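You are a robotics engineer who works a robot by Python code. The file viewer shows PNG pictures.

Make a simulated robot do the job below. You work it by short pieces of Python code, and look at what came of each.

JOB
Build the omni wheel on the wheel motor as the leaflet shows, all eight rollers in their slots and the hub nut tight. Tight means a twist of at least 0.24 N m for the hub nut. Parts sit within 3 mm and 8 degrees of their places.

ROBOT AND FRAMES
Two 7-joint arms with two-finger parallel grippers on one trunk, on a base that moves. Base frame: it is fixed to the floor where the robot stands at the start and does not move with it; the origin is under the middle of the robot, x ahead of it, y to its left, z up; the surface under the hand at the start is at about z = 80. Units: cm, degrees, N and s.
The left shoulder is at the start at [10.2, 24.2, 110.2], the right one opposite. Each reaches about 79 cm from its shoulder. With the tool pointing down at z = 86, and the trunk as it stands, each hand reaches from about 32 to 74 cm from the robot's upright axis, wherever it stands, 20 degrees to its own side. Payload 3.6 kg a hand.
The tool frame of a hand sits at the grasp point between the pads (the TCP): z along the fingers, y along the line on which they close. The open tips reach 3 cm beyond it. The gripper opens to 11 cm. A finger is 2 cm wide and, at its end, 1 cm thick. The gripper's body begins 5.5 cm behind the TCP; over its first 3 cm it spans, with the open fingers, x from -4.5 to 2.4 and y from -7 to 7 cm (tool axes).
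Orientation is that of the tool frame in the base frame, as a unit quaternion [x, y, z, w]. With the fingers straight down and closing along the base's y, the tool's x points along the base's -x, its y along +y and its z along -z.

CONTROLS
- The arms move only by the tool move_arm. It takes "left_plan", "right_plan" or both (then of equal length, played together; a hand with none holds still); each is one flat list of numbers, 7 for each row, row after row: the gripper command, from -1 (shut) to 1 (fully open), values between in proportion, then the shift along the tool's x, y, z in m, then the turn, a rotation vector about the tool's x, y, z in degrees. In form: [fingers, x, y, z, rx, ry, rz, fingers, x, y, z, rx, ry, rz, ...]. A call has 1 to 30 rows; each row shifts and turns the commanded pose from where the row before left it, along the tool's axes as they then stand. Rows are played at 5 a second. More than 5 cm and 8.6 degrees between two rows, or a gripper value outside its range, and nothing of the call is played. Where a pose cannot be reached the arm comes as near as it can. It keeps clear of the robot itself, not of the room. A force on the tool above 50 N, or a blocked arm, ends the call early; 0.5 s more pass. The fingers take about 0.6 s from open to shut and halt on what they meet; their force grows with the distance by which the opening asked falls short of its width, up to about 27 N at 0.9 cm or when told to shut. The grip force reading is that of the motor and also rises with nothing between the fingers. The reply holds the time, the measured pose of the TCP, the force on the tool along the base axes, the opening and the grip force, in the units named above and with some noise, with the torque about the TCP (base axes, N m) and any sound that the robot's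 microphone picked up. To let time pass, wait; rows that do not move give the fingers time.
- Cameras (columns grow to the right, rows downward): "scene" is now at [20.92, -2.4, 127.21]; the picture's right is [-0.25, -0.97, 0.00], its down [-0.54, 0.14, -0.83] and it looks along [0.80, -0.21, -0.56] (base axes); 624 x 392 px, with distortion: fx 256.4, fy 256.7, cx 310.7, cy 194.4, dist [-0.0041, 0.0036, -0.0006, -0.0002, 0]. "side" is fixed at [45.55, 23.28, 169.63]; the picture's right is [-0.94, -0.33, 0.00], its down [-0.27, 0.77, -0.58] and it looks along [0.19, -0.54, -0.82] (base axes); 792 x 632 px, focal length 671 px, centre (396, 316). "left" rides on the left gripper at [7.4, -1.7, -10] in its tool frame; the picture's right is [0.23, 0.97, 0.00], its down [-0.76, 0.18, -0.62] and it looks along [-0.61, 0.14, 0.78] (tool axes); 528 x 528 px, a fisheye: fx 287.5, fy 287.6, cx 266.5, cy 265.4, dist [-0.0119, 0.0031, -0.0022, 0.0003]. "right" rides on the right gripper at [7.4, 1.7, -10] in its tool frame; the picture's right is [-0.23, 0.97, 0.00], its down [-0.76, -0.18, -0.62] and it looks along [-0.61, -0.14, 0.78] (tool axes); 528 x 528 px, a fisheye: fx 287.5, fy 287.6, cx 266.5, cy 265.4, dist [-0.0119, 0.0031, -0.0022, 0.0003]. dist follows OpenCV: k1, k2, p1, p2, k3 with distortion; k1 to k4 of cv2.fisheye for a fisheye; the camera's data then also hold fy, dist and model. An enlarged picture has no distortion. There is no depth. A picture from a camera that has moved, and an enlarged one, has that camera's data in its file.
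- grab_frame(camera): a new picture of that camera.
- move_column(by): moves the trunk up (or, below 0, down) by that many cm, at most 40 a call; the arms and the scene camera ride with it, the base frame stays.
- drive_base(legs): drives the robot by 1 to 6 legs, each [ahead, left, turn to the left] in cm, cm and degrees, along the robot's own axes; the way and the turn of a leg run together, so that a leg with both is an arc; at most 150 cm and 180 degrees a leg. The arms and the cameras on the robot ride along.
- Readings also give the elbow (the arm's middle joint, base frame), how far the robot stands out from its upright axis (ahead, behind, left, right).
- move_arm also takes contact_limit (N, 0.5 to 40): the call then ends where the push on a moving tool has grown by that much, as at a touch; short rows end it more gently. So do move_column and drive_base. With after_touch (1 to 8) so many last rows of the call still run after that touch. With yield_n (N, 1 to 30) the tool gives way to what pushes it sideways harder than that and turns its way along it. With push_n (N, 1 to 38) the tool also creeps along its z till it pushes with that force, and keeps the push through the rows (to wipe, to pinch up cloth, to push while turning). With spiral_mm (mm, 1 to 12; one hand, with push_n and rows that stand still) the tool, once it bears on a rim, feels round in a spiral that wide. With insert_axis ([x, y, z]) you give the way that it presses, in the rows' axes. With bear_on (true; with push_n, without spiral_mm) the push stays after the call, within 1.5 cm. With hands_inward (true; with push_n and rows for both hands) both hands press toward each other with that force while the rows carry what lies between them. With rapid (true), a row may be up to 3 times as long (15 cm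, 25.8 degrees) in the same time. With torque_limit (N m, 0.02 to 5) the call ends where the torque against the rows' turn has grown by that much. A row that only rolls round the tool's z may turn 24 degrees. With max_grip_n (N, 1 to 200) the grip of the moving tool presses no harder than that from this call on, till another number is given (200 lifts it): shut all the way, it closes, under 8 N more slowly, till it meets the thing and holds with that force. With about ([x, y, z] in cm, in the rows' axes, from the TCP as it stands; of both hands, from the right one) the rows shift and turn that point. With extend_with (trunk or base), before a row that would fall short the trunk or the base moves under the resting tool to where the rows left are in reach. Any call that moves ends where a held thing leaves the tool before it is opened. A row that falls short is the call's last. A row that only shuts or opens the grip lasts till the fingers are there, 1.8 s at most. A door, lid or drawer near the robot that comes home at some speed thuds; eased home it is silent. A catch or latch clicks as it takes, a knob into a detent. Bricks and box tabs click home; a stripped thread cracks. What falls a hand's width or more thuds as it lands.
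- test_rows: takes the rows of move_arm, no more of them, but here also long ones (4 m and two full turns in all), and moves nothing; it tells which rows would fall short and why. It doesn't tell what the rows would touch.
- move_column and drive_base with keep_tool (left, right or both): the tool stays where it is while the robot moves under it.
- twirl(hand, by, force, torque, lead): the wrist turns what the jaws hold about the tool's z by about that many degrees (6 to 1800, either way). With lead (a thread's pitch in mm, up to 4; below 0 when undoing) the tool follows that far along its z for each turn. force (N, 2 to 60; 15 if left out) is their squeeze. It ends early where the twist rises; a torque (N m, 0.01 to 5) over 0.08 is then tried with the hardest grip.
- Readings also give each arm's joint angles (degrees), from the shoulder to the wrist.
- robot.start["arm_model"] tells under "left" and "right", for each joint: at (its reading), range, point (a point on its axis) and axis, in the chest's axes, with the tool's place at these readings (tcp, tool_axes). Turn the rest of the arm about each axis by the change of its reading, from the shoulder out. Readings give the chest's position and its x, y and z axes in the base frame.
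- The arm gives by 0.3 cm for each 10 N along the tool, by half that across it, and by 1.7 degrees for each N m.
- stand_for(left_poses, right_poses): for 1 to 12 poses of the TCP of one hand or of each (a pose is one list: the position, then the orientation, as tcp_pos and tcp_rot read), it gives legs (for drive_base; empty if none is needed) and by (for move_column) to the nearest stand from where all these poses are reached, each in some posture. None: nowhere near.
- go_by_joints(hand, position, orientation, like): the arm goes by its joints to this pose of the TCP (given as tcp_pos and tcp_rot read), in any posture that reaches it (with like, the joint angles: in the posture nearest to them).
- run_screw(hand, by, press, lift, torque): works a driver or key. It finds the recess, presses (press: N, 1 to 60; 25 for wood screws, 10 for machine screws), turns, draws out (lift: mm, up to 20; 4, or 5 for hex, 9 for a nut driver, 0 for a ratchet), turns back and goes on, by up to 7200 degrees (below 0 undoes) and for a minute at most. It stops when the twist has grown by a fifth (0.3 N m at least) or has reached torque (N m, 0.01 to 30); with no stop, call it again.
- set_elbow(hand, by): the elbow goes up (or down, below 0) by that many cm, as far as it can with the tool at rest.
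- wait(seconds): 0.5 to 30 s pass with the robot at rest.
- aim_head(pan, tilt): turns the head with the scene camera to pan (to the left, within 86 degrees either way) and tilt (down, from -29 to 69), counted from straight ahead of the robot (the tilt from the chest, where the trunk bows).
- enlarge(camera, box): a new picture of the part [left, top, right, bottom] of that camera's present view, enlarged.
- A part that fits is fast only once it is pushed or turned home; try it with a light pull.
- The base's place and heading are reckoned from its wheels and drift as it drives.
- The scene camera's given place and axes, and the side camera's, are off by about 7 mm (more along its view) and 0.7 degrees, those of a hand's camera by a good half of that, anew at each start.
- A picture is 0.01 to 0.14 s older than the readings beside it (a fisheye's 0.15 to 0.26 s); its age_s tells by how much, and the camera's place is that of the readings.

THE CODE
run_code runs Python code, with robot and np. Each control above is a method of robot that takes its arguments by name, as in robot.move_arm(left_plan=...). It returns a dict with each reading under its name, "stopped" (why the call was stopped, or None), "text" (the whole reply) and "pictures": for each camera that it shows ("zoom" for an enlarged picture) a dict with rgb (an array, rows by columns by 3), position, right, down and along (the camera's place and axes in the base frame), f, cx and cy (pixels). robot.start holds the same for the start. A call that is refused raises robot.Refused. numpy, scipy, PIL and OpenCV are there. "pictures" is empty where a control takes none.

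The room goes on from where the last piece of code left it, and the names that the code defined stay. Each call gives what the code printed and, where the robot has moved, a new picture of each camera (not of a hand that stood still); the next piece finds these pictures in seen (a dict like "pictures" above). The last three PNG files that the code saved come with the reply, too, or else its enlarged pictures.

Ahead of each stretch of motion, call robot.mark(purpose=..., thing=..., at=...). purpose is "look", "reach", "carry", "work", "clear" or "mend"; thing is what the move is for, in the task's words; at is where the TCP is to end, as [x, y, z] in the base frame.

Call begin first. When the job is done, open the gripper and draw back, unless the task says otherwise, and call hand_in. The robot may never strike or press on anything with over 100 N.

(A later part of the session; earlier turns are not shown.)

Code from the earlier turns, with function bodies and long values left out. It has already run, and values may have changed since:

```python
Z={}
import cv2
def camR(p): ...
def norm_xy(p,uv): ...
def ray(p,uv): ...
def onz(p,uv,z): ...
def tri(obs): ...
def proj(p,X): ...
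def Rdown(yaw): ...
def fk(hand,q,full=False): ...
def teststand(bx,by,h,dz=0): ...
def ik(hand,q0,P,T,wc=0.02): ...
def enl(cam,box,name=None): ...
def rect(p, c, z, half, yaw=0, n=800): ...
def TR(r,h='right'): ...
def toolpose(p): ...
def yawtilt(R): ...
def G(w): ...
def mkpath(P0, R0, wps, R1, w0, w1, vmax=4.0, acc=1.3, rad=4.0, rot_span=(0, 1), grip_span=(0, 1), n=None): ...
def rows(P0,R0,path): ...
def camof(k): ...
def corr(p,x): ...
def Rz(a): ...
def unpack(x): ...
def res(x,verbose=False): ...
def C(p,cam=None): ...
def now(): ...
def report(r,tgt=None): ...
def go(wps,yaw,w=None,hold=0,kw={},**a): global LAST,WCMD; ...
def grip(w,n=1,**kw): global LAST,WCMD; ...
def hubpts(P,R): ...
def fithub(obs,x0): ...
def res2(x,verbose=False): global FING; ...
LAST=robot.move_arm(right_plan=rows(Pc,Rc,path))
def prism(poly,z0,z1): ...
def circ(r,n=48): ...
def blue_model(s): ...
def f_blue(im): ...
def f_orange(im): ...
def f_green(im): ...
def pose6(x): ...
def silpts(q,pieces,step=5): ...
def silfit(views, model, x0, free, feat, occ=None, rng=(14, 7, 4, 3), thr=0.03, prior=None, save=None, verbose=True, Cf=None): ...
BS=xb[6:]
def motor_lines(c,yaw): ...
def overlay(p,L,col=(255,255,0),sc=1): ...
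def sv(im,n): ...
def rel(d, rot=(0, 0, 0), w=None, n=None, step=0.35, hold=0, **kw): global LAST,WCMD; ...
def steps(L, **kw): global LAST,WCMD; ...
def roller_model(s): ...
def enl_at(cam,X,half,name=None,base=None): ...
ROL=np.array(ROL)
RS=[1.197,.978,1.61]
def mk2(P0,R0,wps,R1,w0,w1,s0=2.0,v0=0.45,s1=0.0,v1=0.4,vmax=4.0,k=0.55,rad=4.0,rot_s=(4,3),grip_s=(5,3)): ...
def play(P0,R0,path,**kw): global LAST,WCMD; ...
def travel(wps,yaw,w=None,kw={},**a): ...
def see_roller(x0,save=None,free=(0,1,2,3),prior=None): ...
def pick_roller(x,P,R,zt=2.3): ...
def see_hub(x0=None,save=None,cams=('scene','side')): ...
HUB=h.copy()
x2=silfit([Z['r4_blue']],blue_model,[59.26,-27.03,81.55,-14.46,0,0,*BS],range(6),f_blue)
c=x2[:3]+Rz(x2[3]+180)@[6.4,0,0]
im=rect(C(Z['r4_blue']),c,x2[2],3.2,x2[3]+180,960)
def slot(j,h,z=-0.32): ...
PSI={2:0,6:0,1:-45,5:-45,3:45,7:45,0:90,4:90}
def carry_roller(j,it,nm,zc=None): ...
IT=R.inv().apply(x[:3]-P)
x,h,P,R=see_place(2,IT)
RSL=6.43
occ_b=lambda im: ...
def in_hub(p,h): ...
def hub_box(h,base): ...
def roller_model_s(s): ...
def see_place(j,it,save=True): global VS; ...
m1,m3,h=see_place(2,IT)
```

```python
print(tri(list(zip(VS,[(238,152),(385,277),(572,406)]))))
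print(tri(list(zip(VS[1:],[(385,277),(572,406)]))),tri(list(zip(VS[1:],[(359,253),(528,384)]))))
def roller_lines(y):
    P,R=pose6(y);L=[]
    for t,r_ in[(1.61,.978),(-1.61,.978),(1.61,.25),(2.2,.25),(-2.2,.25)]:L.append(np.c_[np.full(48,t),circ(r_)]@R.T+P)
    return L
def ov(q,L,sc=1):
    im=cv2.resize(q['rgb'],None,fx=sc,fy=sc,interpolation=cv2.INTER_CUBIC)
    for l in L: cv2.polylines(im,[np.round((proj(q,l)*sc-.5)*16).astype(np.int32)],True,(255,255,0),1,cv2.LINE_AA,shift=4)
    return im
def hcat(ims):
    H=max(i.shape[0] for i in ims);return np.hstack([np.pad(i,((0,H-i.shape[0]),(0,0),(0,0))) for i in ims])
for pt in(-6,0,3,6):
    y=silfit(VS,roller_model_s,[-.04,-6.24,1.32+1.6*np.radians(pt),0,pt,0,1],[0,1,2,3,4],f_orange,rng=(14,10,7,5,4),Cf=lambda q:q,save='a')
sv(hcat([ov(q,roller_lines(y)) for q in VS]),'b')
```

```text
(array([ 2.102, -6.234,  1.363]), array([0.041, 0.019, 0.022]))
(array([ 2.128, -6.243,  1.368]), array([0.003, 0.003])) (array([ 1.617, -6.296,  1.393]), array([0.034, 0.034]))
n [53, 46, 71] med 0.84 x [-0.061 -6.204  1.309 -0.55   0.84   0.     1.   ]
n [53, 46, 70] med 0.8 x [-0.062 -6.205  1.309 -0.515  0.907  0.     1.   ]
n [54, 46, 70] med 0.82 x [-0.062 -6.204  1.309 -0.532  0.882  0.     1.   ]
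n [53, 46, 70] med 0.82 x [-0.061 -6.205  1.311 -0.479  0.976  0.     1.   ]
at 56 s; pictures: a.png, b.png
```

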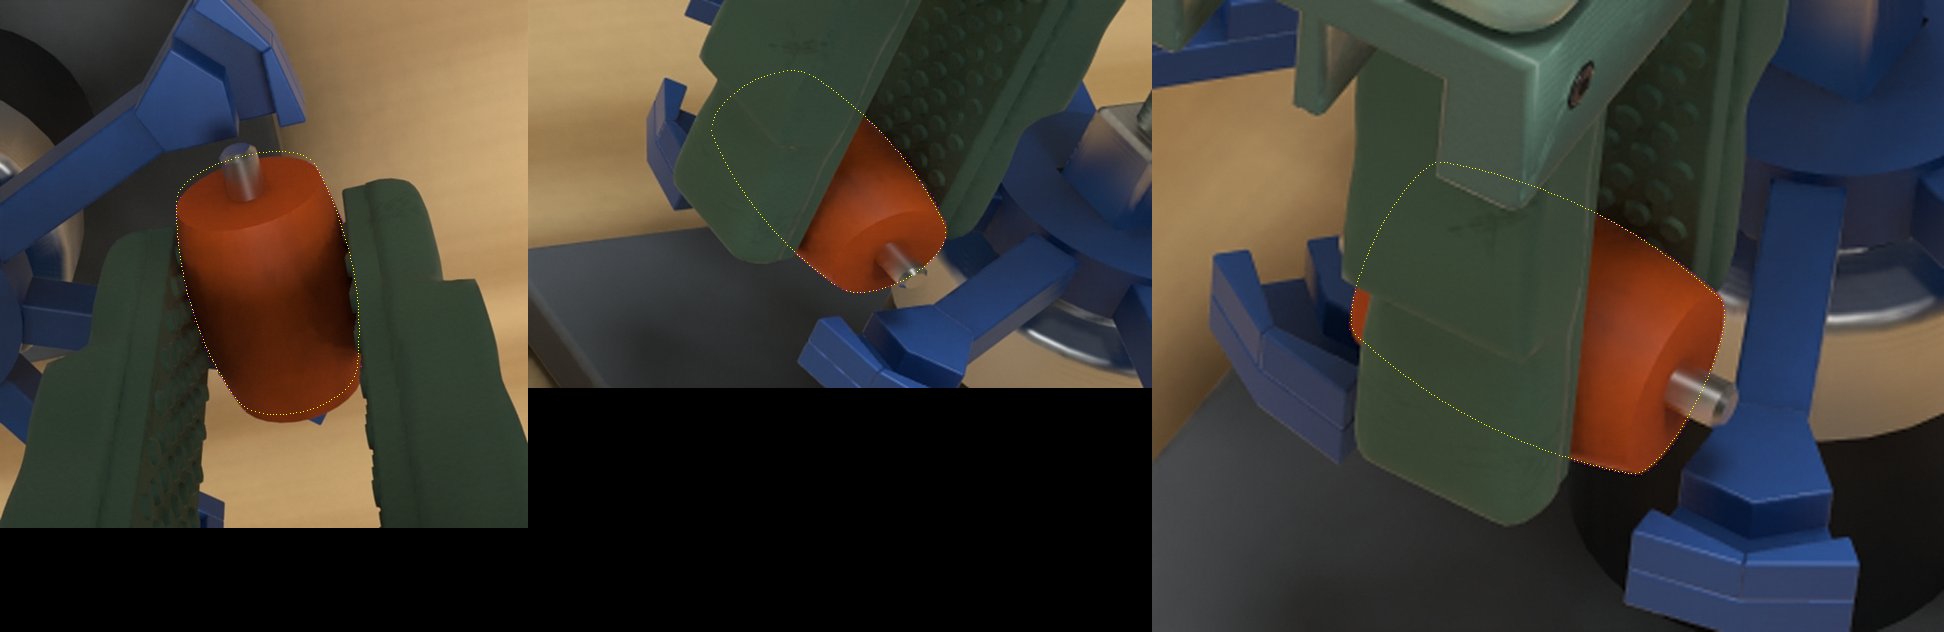

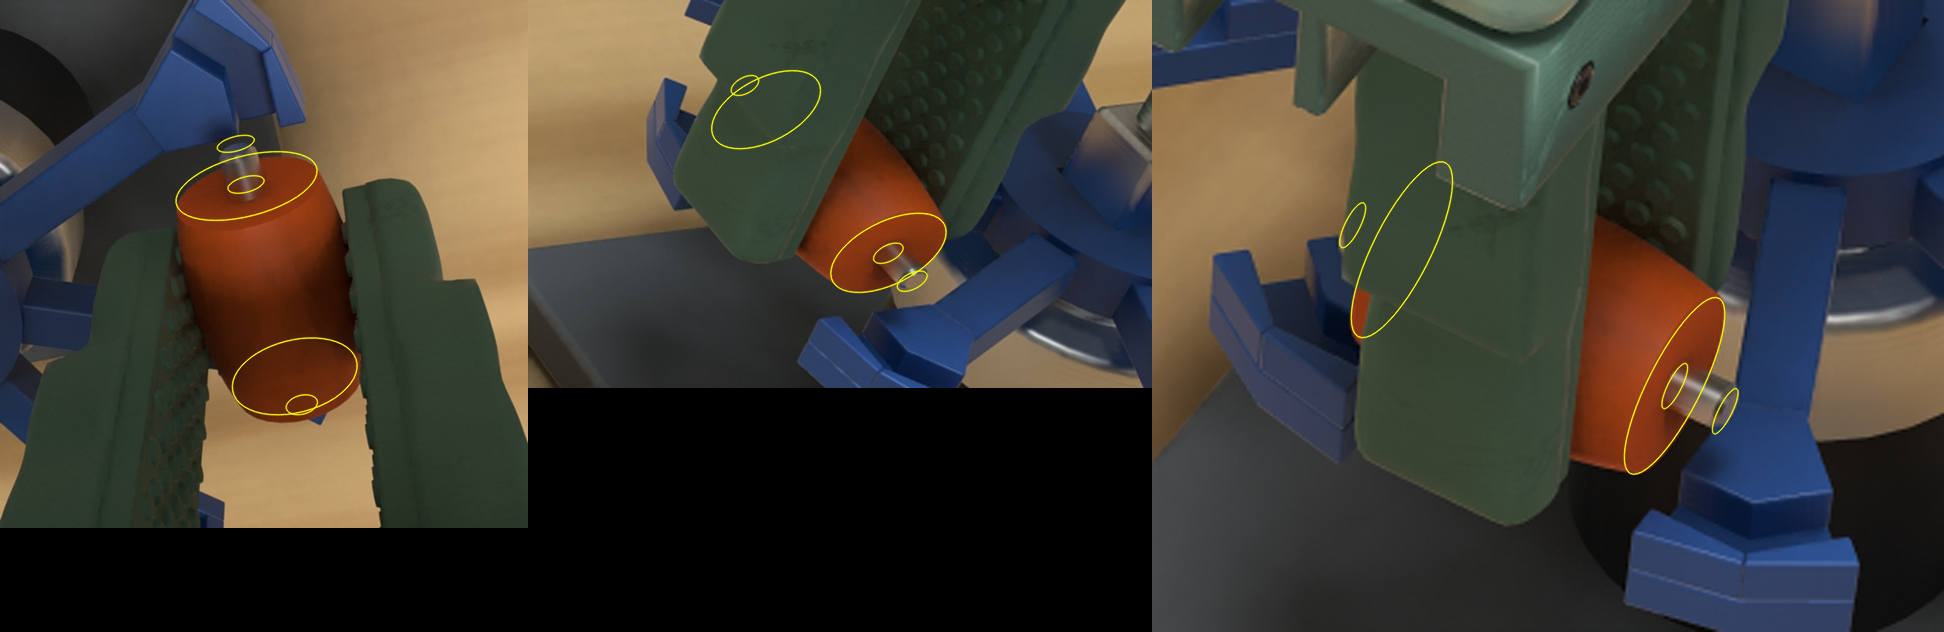

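```python
def slotvec(j,dr,dt,dz): return Rz(HUB[3]+45*j)@[dr,dt,dz]
j=2
steps([(slotvec(j,.17,.06,-.15),[0,0,-.3]),([0,0,-.2],),([0,0,-.25],),([0,0,-.25],),([0,0,-.25],)],contact_limit=2.5)
def see_place(j,it,save=True):
    global VS
    base=robot.grab_frame(camera='right')['pictures']['right'];P,R=toolpose(base);e=yawtilt(R)
    X=P+R.apply(it);p=enl_at('right',X,3.2,base=base)
    hf,v=see_hub()
    ph=enl('right',hub_box(hf,base))
    h=silfit([ph],blue_model,hf,range(6),f_blue,occ=occ_b)
    def sf(q):
        M=Rz(45*j+90).T;q['position']=M@q['position']
        for a in('right','down','along'):q[a]=M@q[a]
        return q
    Ph,Rh=pose6(h);a=Rz(45*j+90).T@Rh.T@(X-Ph)
    vs=[sf(in_hub(p,h))]
    y1=silfit(vs,roller_model_s,[*a,0,0,0,1],[0,1,2,3,4],f_orange,rng=(20,10,5,3),Cf=lambda q:q,verbose=False)
    for c,vv in zip(('scene','side'),v):
        h1=silfit([vv],blue_model,hf,[0,1],f_blue,occ=occ_b,rng=(4,3),verbose=False)
        vs.append(sf(in_hub(enl_at(c,X,3.5),h1)))
    y=silfit(vs,roller_model_s,y1,[0,1,2,3,4],f_orange,rng=(14,12,12),Cf=lambda q:q,verbose=False)
    VS=vs;f=lambda y:np.array([-y[1],y[0],y[2],y[3],y[4]])
    print('   in tool',R.inv().apply(Ph+Rh@Rz(45*j+90)@y1[:3]-P),'\n   roller r,t,z,skew,pitch: hand cam',f(y1),' 3 cams',f(y))
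    if save: sv(hcat([vs[0]['rgb'],cv2.resize(vs[1]['rgb'][:,90:534],(604,528)),cv2.resize(vs[2]['rgb'][:,80:712],(528,528))]),'a')
    return f(y1),f(y),h
m1,m3,h=see_place(2,IT)
```

```text
t 57.0 stop None | P [ 60.485 -47.496  91.109] yaw/tilt [-14.003   0.086   0.013] | tcp [60.44, -47.65, 91.24] F [0.1, 0.1, 0.3] T [0.01, 0.06, -0.01] w 2.23 gf 13.5 q [98.3, 76.1, -84.2, 111.5, 125.7, -111.6, 77.4]
   err [ 0.25   0.087 -0.12 ]
    ["right joints allow a turn about the tool's z of: [100.0, -250.0]"]
n [337, 425] med 0.51 x [ 58.869 -53.815  88.517 -13.95   -0.219  -0.03    7.111   1.696   1.082   7.446   0.382   0.167]
n [474] med 0.52 x [ 58.927 -53.796  88.239 -13.982  -0.374  -0.02    7.111   1.696   1.082   7.446   0.382   0.167]
   in tool [-0.035  0.014  2.336] 
   roller r,t,z,skew,pitch: hand cam [ 6.504 -0.024  0.525  0.284 -0.469]  3 cams [ 6.484 -0.084  0.349  0.835  6.021]
at 57 s; pictures: scene, right, side, a.png
```

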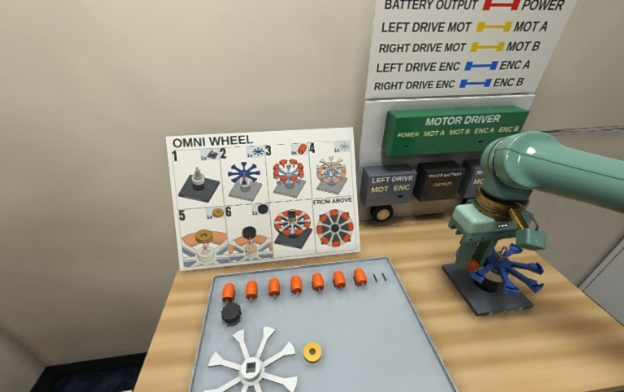

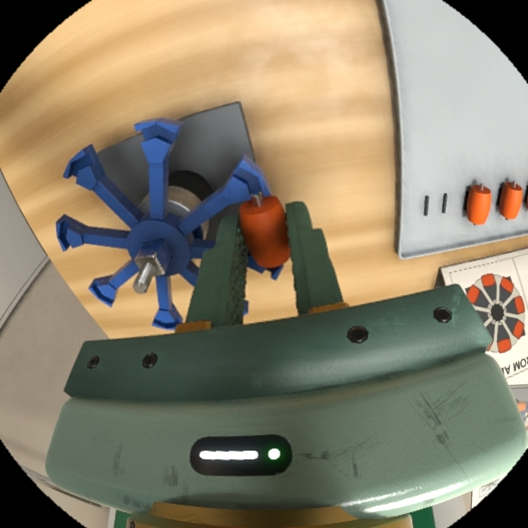

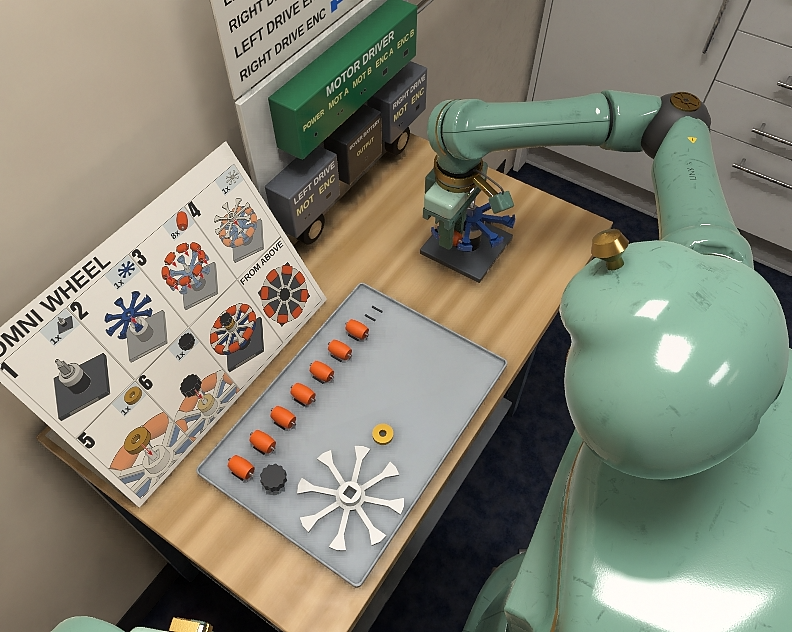

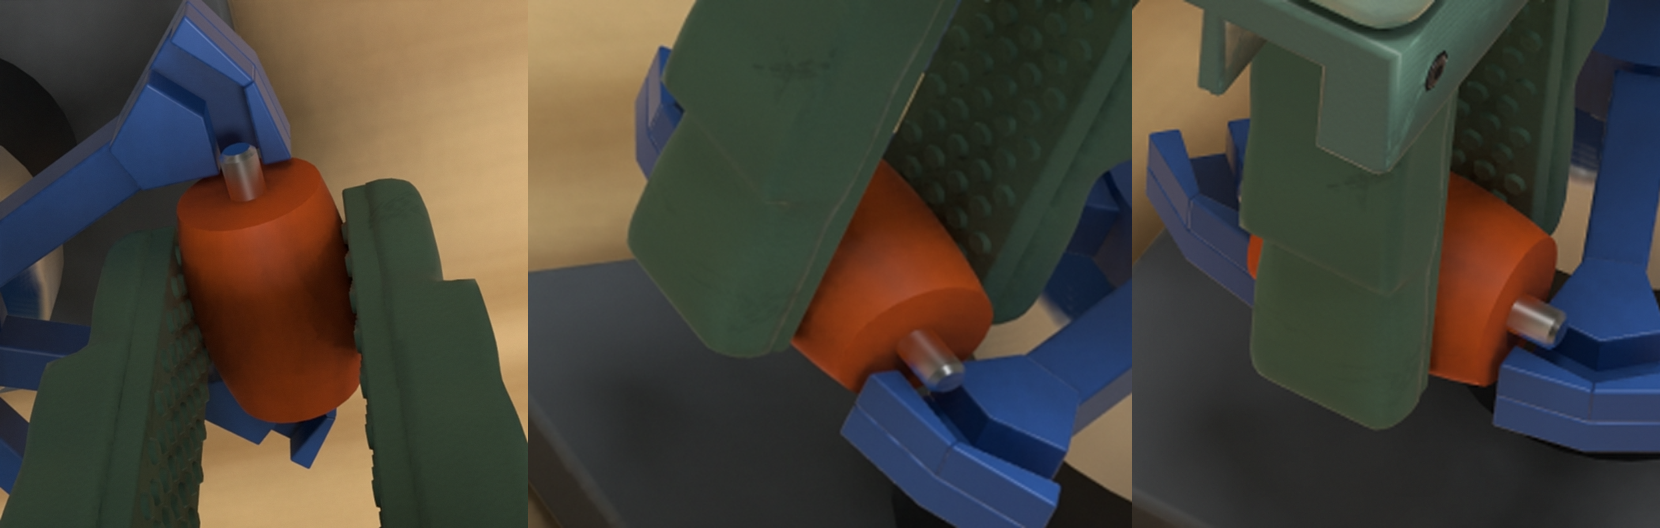

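```python
steps([(slotvec(j,-.05,.02,-.2),),([0,0,-.2],),([0,0,-.2],)],contact_limit=2.5)
m1,m3,h=see_place(2,IT)
```

```text
t 58.1 stop None | P [ 60.421 -47.65   90.671] yaw/tilt [-13.804   0.064   0.024] | tcp [60.29, -47.6, 90.61] F [-0.5, 0.4, 0.0] T [0.02, -0.02, -0.01] w 2.23 gf 13.3 q [97.4, 76.3, -84.3, 111.6, 124.6, -110.4, 76.7]
   err [-0.033 -0.111  0.162]
    ["right joints allow a turn about the tool's z of: [100.0, -250.0]"]
n [327, 402] med 0.51 x [ 58.868 -53.805  88.527 -13.929  -0.204  -0.029   7.111   1.696   1.082   7.446   0.382   0.167]
n [455] med 0.52 x [ 58.891 -53.912  88.516 -13.733  -0.393  -0.055   7.111   1.696   1.082   7.446   0.382   0.167]
   in tool [-0.031  0.014  2.332] 
   roller r,t,z,skew,pitch: hand cam [ 6.46  -0.027 -0.182 -0.034 -1.259]  3 cams [ 6.459 -0.041 -0.237  2.075  5.513]
at 58 s; pictures: scene, right, side, a.png
```

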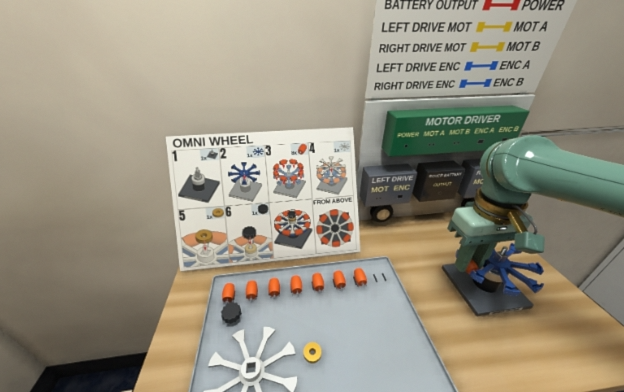

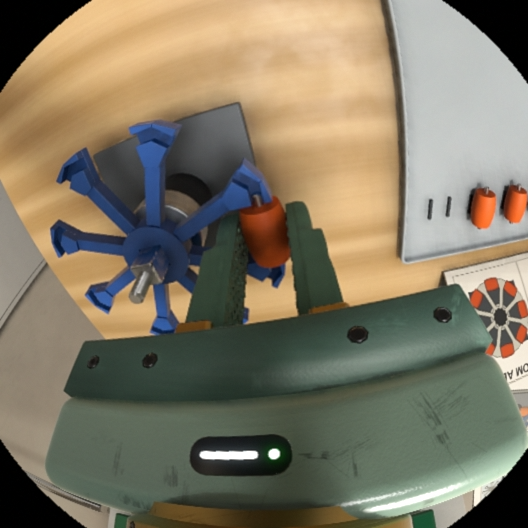

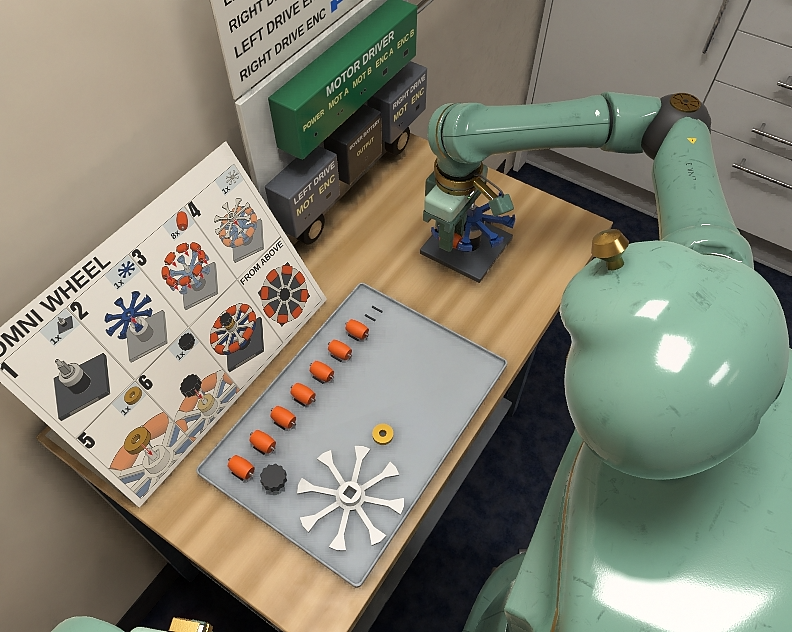

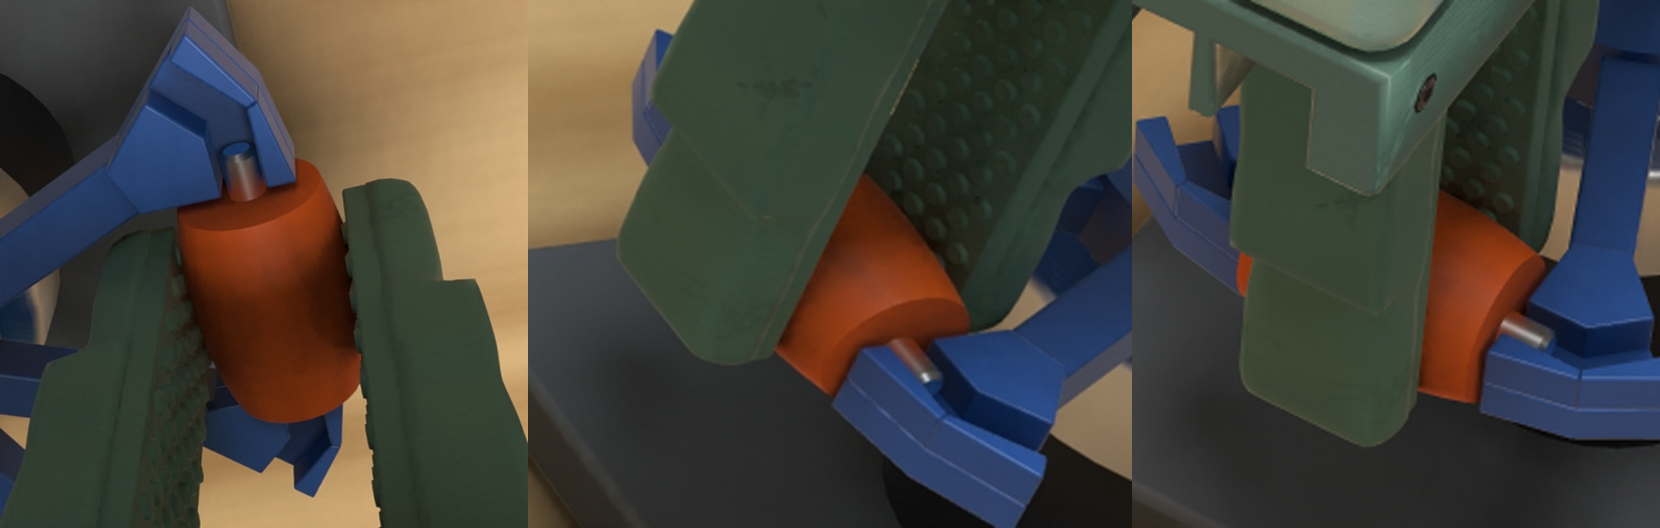

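```python
def release(nm,w=3.1):
    P,R=now();robot.mark(purpose='clear',thing=nm,at=[float(P[0]),float(P[1]),float(P[2]+3)]);grip(w)
def to_roller(i,j):
    P,R=now();robot.mark(purpose='reach',thing=f'roller {i+1}',at=[*map(float,ROL[i,:2]),83.85])
    zc=96.5 if j in(1,2,3) else 98
    travel([[P[0],P[1],zc],[*ROL[i,:2],zc-2.5],[*ROL[i,:2],86.4]],-14.3,w=3.6,s0=1.6,rad=3,grip_s=(4,15),rot_s=(4,2))
    return see_roller(ROL[i])
release('roller 1')
x,P,R,p=to_roller(1,2)
h,v=see_hub(save='b')
```

```text
t 58.8 stop None | P [ 60.399 -47.629  90.649] yaw/tilt [-13.794   0.077   0.028] | tcp [60.27, -47.58, 90.59] F [-0.3, -0.3, -0.5] T [0.0, -0.02, -0.01] w 3.14 gf 0.0 q [97.4, 76.3, -84.3, 111.7, 124.5, -110.3, 76.8]
    ['right_mean force: [0.14, -0.16, -0.16]', "right joints allow a turn about the tool's z of: [100.0, -250.0]"]
rows 16
t 62.3 stop None | P [ 70.291 -30.457  86.381] yaw/tilt [-14.506   0.22   -0.116] | tcp [70.29, -30.36, 86.46] F [-0.7, -0.4, 0.5] T [0.0, -0.03, 0.0] w 3.43 gf 0.1 q [94.4, 43.1, -86.6, 99.8, 117.5, -107.4, 97.1]
   err [ 0.001 -0.19  -0.019]
    ["right joints allow a turn about the tool's z of: [80.0, -290.0]"]
n [116] med 0.16 x [ 70.153 -30.58   81.372 -14.404   0.      0.      1.197   0.978   1.61 ]
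   in tool [ 0.088 -0.139  5.011] dyaw 0.1
n [489, 570] med 0.5 x [ 58.872 -53.831  88.503 -13.943  -0.239  -0.129   7.111   1.696   1.082   7.446   0.382   0.167]
at 62 s; pictures: scene, right, side, b.png
```

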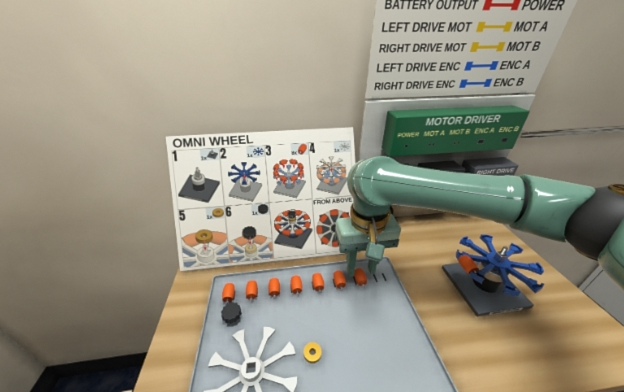

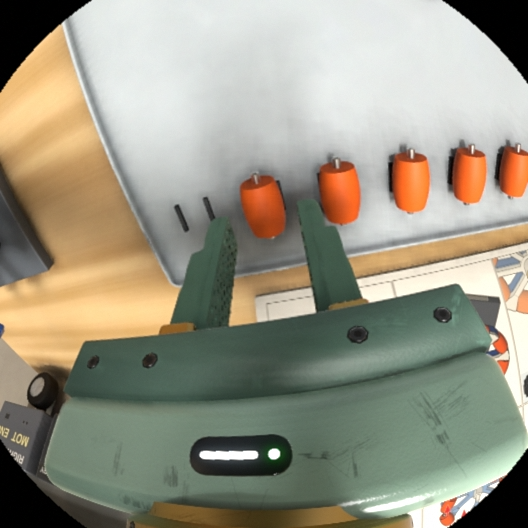

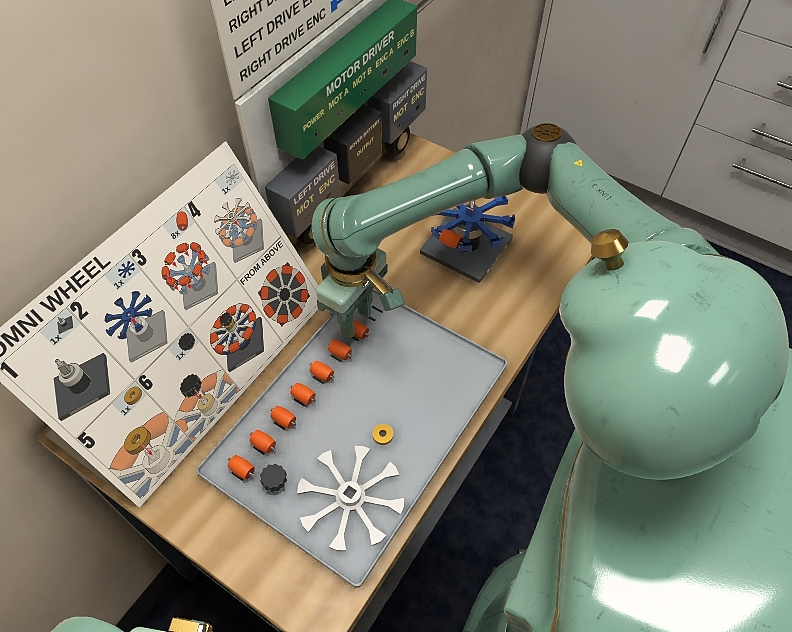

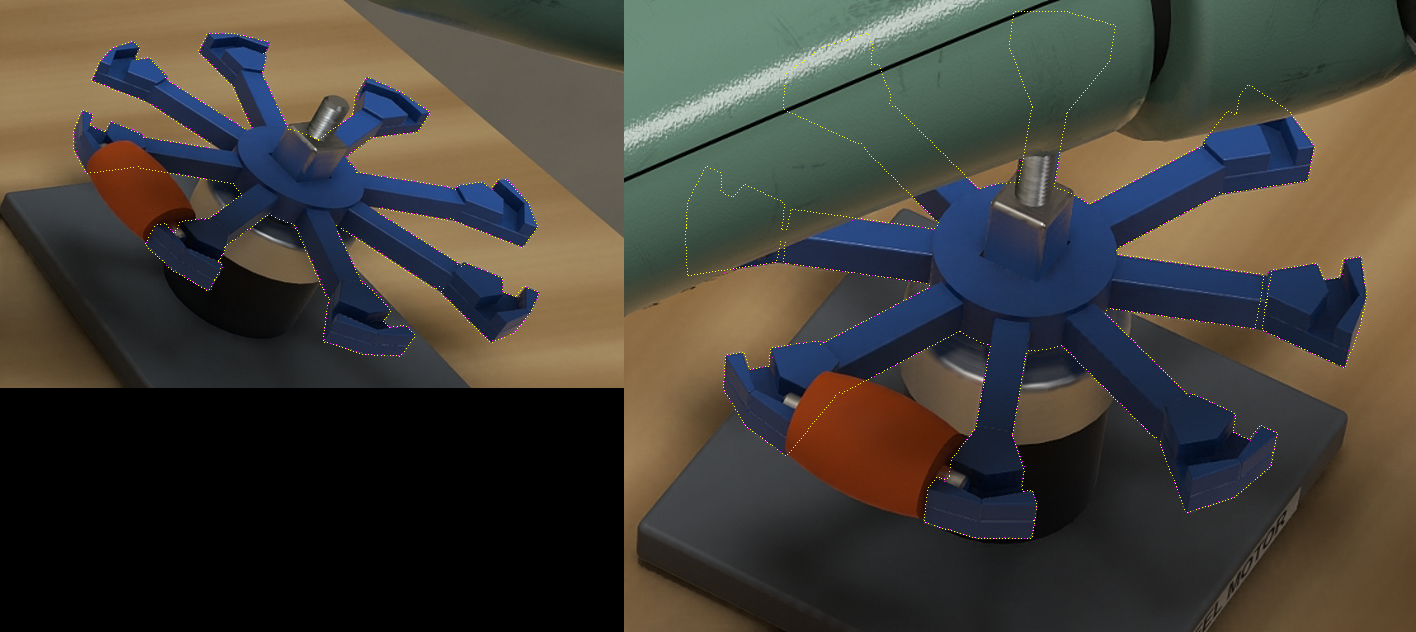

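```python
def fetch(i,j,x,P,R):
    global IT
    pick_roller(x,P,R)
    x,P,R,p=see_roller(x,free=(0,1,2,3,4));IT=R.inv().apply(x[:3]-P)
    assert 2.1<LAST['right_gripper_width']<2.5 and np.abs(IT-[0,0,2.33]).max()<.3
    carry_roller(j,IT,f'roller {i+1}')
    return see_place(j,IT)
j=6
m1,m3,h=fetch(1,j,x,P,R)
```

```text
t 64.0 stop None | P [ 70.275 -30.485  83.826] yaw/tilt [-14.38    0.129  -0.017] | tcp [70.16, -30.51, 83.85] F [-1.3, -0.2, 0.9] T [0.0, -0.01, -0.03] w 3.43 gf 0.1 q [91.0, 43.0, -86.7, 98.8, 113.3, -104.6, 95.1]
   err [0.088 0.112 0.154]
    ["right joints allow a turn about the tool's z of: [80.0, -290.0]"]
t 65.0 stop None | P [ 70.326 -30.415  83.749] yaw/tilt [-14.378   0.066   0.383] | tcp [70.2, -30.37, 83.66] F [0.4, 1.8, 1.0] T [0.09, 0.0, -0.06] w 2.25 gf 13.0 q [90.8, 43.1, -86.4, 98.8, 113.4, -104.2, 94.6]
    ['right_mean force: [0.07, 0.53, 0.43]', "right joints allow a turn about the tool's z of: [80.0, -290.0]"]
n [85] med 0.26 x [ 70.259 -30.373  81.628 -14.153  -0.246   0.      1.197   0.978   1.61 ]
   in tool [0.069 0.011 2.122] dyaw 0.23
rows 20
t 69.4 stop None | P [ 57.214 -59.975  92.172] yaw/tilt [-13.875  -0.095  -0.183] | tcp [57.16, -60.12, 92.18] F [0.6, 0.2, -0.6] T [0.01, 0.01, 0.0] w 2.25 gf 13.2 q [98.9, 85.8, -83.5, 97.4, 126.5, -112.4, 54.0]
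   err [-0.163  0.102  0.022]
    ["right joints allow a turn about the tool's z of: [110.0, -220.0]"]
n [477, 812] med 0.49 x [ 58.856 -53.757  88.578 -13.937  -0.152   0.039   7.111   1.696   1.082   7.446   0.382   0.167]
n [495] med 0.48 x [ 58.896 -53.734  88.421 -13.973  -0.197  -0.071   7.111   1.696   1.082   7.446   0.382   0.167]
   in tool [0.045 0.002 2.171] 
   roller r,t,z,skew,pitch: hand cam [ 6.466 -0.159  1.578  0.363 -1.115]  3 cams [ 6.483 -0.048  1.409 -0.157 -1.349]
at 69 s; pictures: scene, right, side, a.png
```

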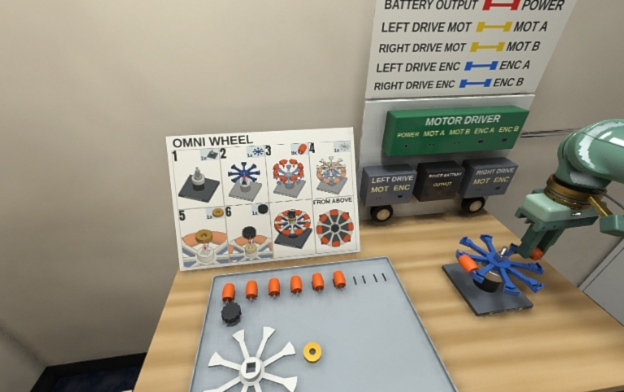

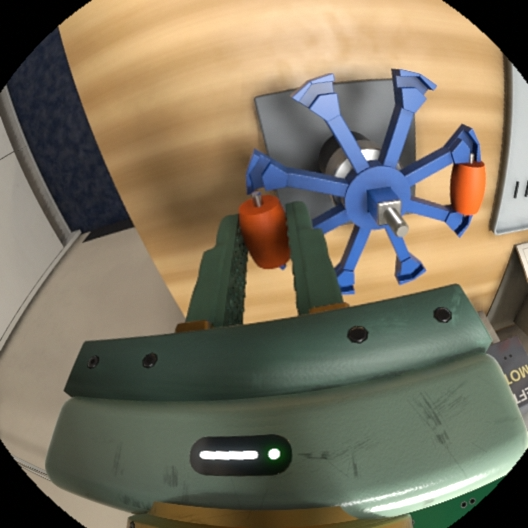

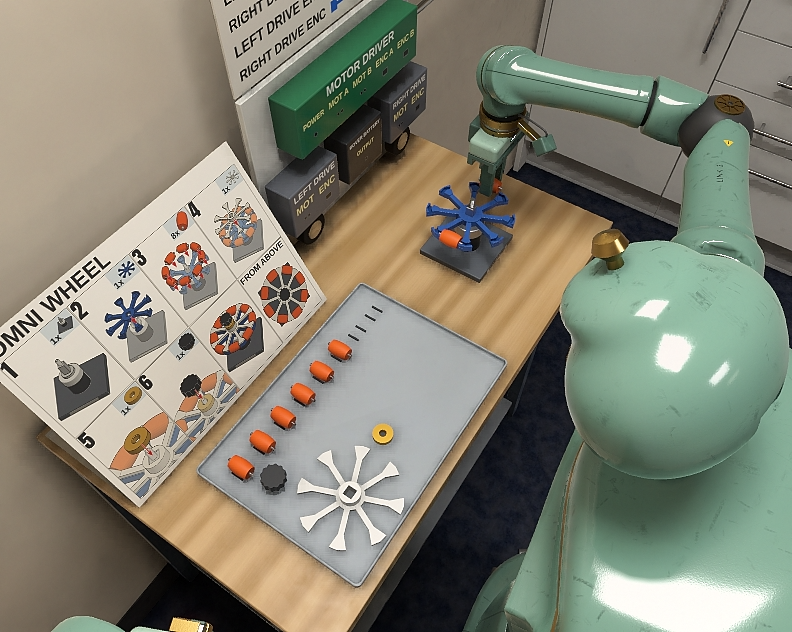

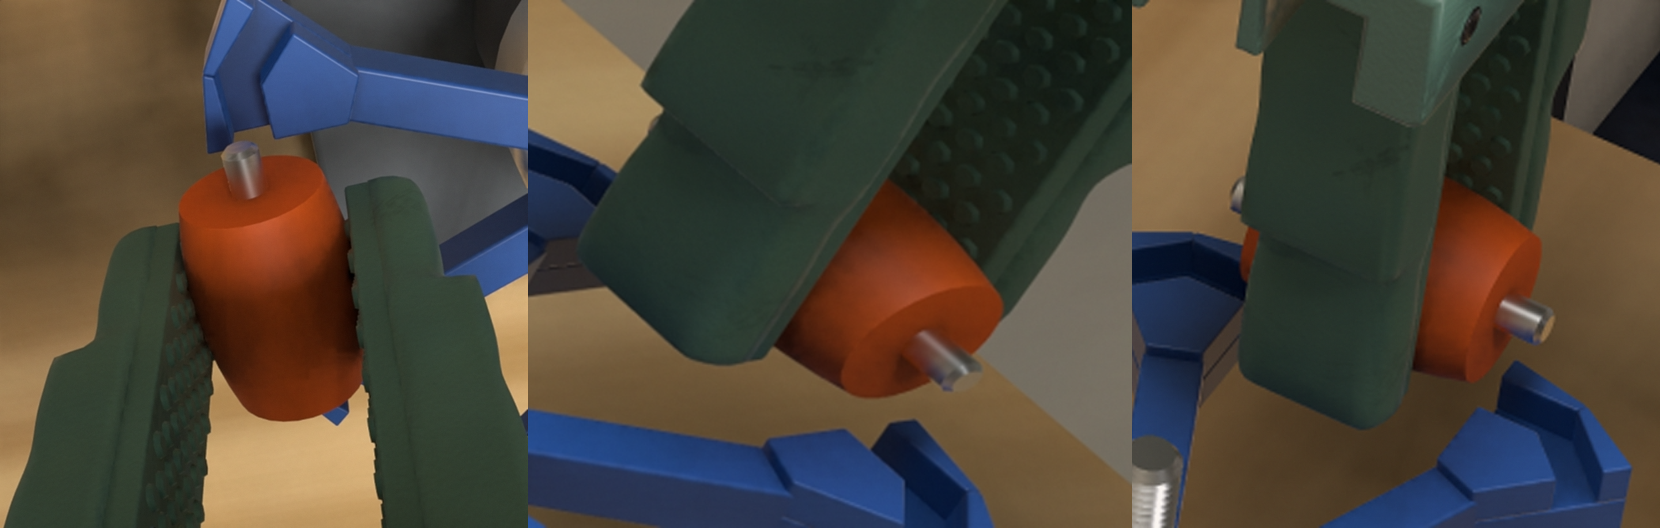

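```python
def lower_roller(j,m1,m3):
    assert np.abs(m1[:3]-m3[:3]).max()<.33
    m=.35*m1+.65*m3;sk=float(np.clip(-(m1[3]+m3[3])/2,-2,2))*.7;dz=(0.45-m[2])
    lat=slotvec(j,RSL-m[0],-m[1],0)
    L=[(lat+[0,0,-.12],[0,0,sk]),([0,0,-.18],)]+[([0,0,(dz+.3)/3],)]*3
    r=steps(L,contact_limit=2.5);assert r['stopped'] is None
    m1,m3,h=see_place(j,IT);m=.5*m1+.5*m3
    assert abs(m[0]-RSL)<.2 and abs(m[1])<.15 and np.abs(h[4:6]).max()<1.0
    dz=-.22-m[2]
    r=steps([(slotvec(j,(RSL-m[0])*.8,-m[1]*.5,dz*.2),),([0,0,dz*.4],),([0,0,dz*.4],)],contact_limit=2.5)
    return see_place(j,IT)
m1,m3,h=lower_roller(j,m1,m3)
```

```text
t 70.9 stop None | P [ 57.421 -59.959  91.215] yaw/tilt [-13.827  -0.231  -0.125] | tcp [57.25, -60.13, 91.3] F [1.0, 0.6, -0.6] T [0.02, 0.01, -0.01] w 2.25 gf 12.5 q [97.7, 85.6, -83.9, 97.2, 125.1, -110.2, 52.8]
   err [ 0.111 -0.009  0.061]
    ["right joints allow a turn about the tool's z of: [120.0, -220.0]"]
n [463, 797] med 0.26 x [ 58.859 -53.774  88.559 -13.937  -0.159   0.026   7.111   1.696   1.082   7.446   0.382   0.167]
n [485] med 0.5 x [ 58.96  -53.778  88.443 -13.912  -0.318   0.074   7.111   1.696   1.082   7.446   0.382   0.167]
   in tool [0.056 0.008 2.14 ] 
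   roller r,t,z,skew,pitch: hand cam [ 6.362 -0.051  0.648  0.44  -0.588]  3 cams [ 6.377  0.037  0.559  0.205 -0.656]
t 71.8 stop None | P [ 57.559 -60.013  90.401] yaw/tilt [-13.84   -0.109  -0.136] | tcp [57.42, -60.02, 90.5] F [-0.1, 0.3, 0.8] T [0.0, 0.01, 0.02] w 2.25 gf 12.7 q [96.7, 85.6, -84.3, 97.0, 123.9, -108.3, 51.7]
   err [ 0.146 -0.006  0.01 ]
    ["right joints allow a turn about the tool's z of: [120.0, -220.0]"]
n [456, 784] med 0.25 x [ 58.862 -53.785  88.546 -13.862  -0.156   0.015   7.111   1.696   1.082   7.446   0.382   0.167]
n [475] med 0.52 x [ 59.092 -53.753  88.265 -13.931  -0.309   0.041   7.111   1.696   1.082   7.446   0.382   0.167]
   in tool [0.063 0.011 2.124] 
   roller r,t,z,skew,pitch: hand cam [ 6.438 -0.039  0.025  0.403  0.123]  3 cams [ 6.47   0.109 -0.229  0.904 -6.514]
at 72 s; pictures: scene, right, side, a.png
```

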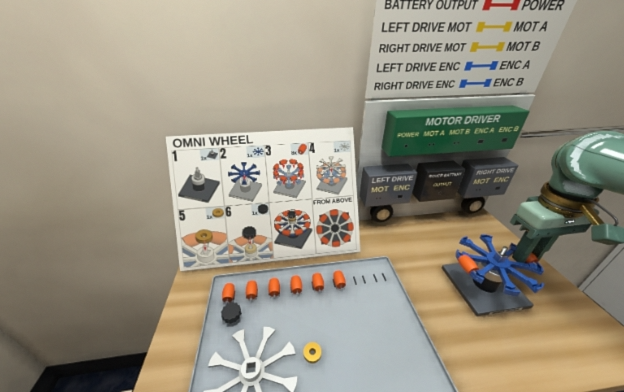

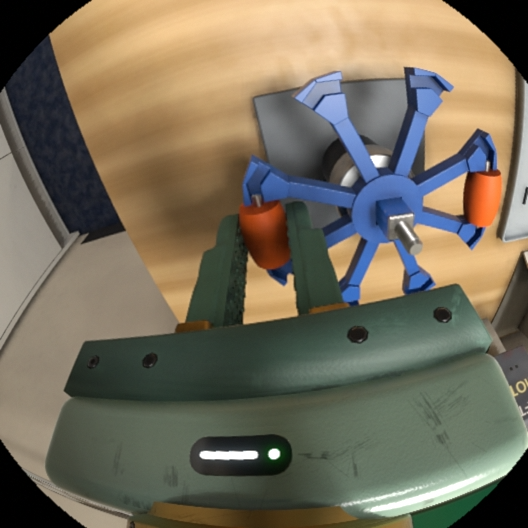

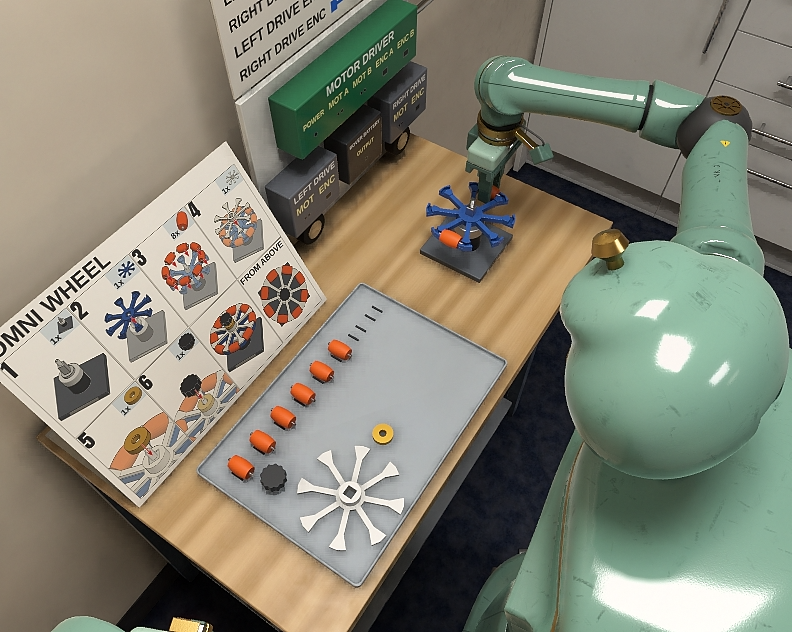

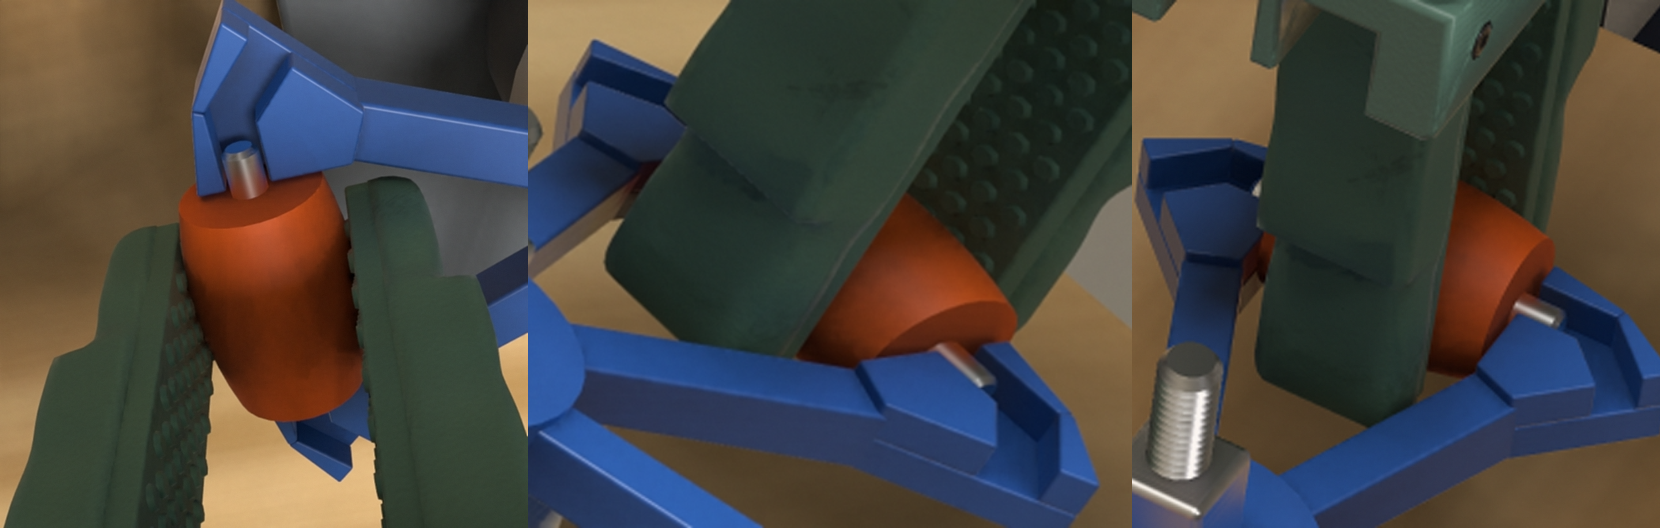

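```python
release('roller 2')
x,P,R,p=to_roller(2,6)
HUB,v=see_hub(save='b');assert np.abs(HUB[4:6]).max()<1
j=3
m1,m3,h=fetch(2,j,x,P,R)
```

```text
t 72.6 stop None | P [ 57.417 -60.025  90.22 ] yaw/tilt [-14.092  -0.068  -0.208] | tcp [57.41, -60.0, 90.49] F [0.6, 0.0, -0.8] T [-0.01, 0.01, -0.01] w 3.15 gf 0.0 q [96.7, 85.5, -84.3, 97.0, 123.9, -108.3, 52.1]
    ['right_mean force: [-0.05, 0.05, -0.03]', "right joints allow a turn about the tool's z of: [120.0, -220.0]"]
rows 21
t 77.2 stop None | P [ 71.346 -25.799  86.661] yaw/tilt [-14.14   -0.078  -0.026] | tcp [71.53, -25.9, 86.67] F [-0.1, 0.6, 0.1] T [-0.02, 0.04, 0.05] w 3.44 gf 0.1 q [95.3, 36.0, -87.5, 96.9, 117.6, -107.5, 101.3]
   err [-0.104  0.016  0.261]
    ["right joints allow a turn about the tool's z of: [100.0, -300.0]"]
n [117] med 0.18 x [ 71.2   -25.919  81.527 -14.293   0.      0.      1.197   0.978   1.61 ]
   in tool [ 0.119 -0.152  5.134] dyaw -0.15
n [469, 469] med 0.49 x [ 58.871 -53.821  88.514 -13.9    -0.256  -0.124   7.111   1.696   1.082   7.446   0.382   0.167]
t 78.8 stop None | P [ 71.262 -25.937  83.884] yaw/tilt [-14.213  -0.023  -0.028] | tcp [71.32, -25.97, 83.84] F [0.6, 0.3, -0.6] T [-0.01, -0.02, 0.0] w 3.44 gf 0.0 q [91.8, 35.9, -87.8, 96.3, 113.2, -104.7, 99.6]
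   err [0.039 0.003 0.058]
    ["right joints allow a turn about the tool's z of: [80.0, -290.0]"]
t 80.1 stop None | P [ 71.341 -25.884  83.854] yaw/tilt [-14.647  -0.056  -0.117] | tcp [71.3, -25.96, 83.83] F [1.3, 0.8, 1.0] T [-0.05, -0.02, 0.02] w 2.23 gf 13.2 q [91.9, 35.9, -87.8, 96.3, 113.2, -104.7, 99.9]
    ['right_mean force: [-0.17, 0.09, 0.07]', "right joints allow a turn about the tool's z of: [80.0, -290.0]"]
n [82] med 0.21 x [ 71.36  -25.878  81.727 -14.443  -0.064   0.      1.197   0.978   1.61 ]
   in tool [-0.014  0.014  2.126] dyaw 0.2
rows 18
t 84.0 stop None | P [ 55.461 -48.456  91.841] yaw/tilt [31.233  0.199  0.152] | tcp [55.41, -48.49, 92.11] F [-0.3, -1.2, 0.0] T [0.0, 0.03, -0.01] w 2.27 gf 13.3 q [93.5, 85.6, -78.4, 120.0, 127.3, -112.4, 31.7]
   err [-0.076 -0.124 -0.272]
    ["right joints allow a turn about the tool's z of: [140.0, -200.0]"]
n [325, 446] med 0.49 x [ 58.868 -53.813  88.516 -13.917  -0.158  -0.053   7.111   1.696   1.082   7.446   0.382   0.167]
n [384] med 0.39 x [ 58.836 -53.865  88.202 -13.935  -0.119   0.165   7.111   1.696   1.082   7.446   0.382   0.167]
   in tool [-0.041  0.006  2.159] 
   roller r,t,z,skew,pitch: hand cam [6.392 0.058 1.472 0.483 0.033]  3 cams [ 6.447  0.036  1.39   2.796 -2.675]
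at 84 s; pictures: scene, right, side, b.png, a.png
```

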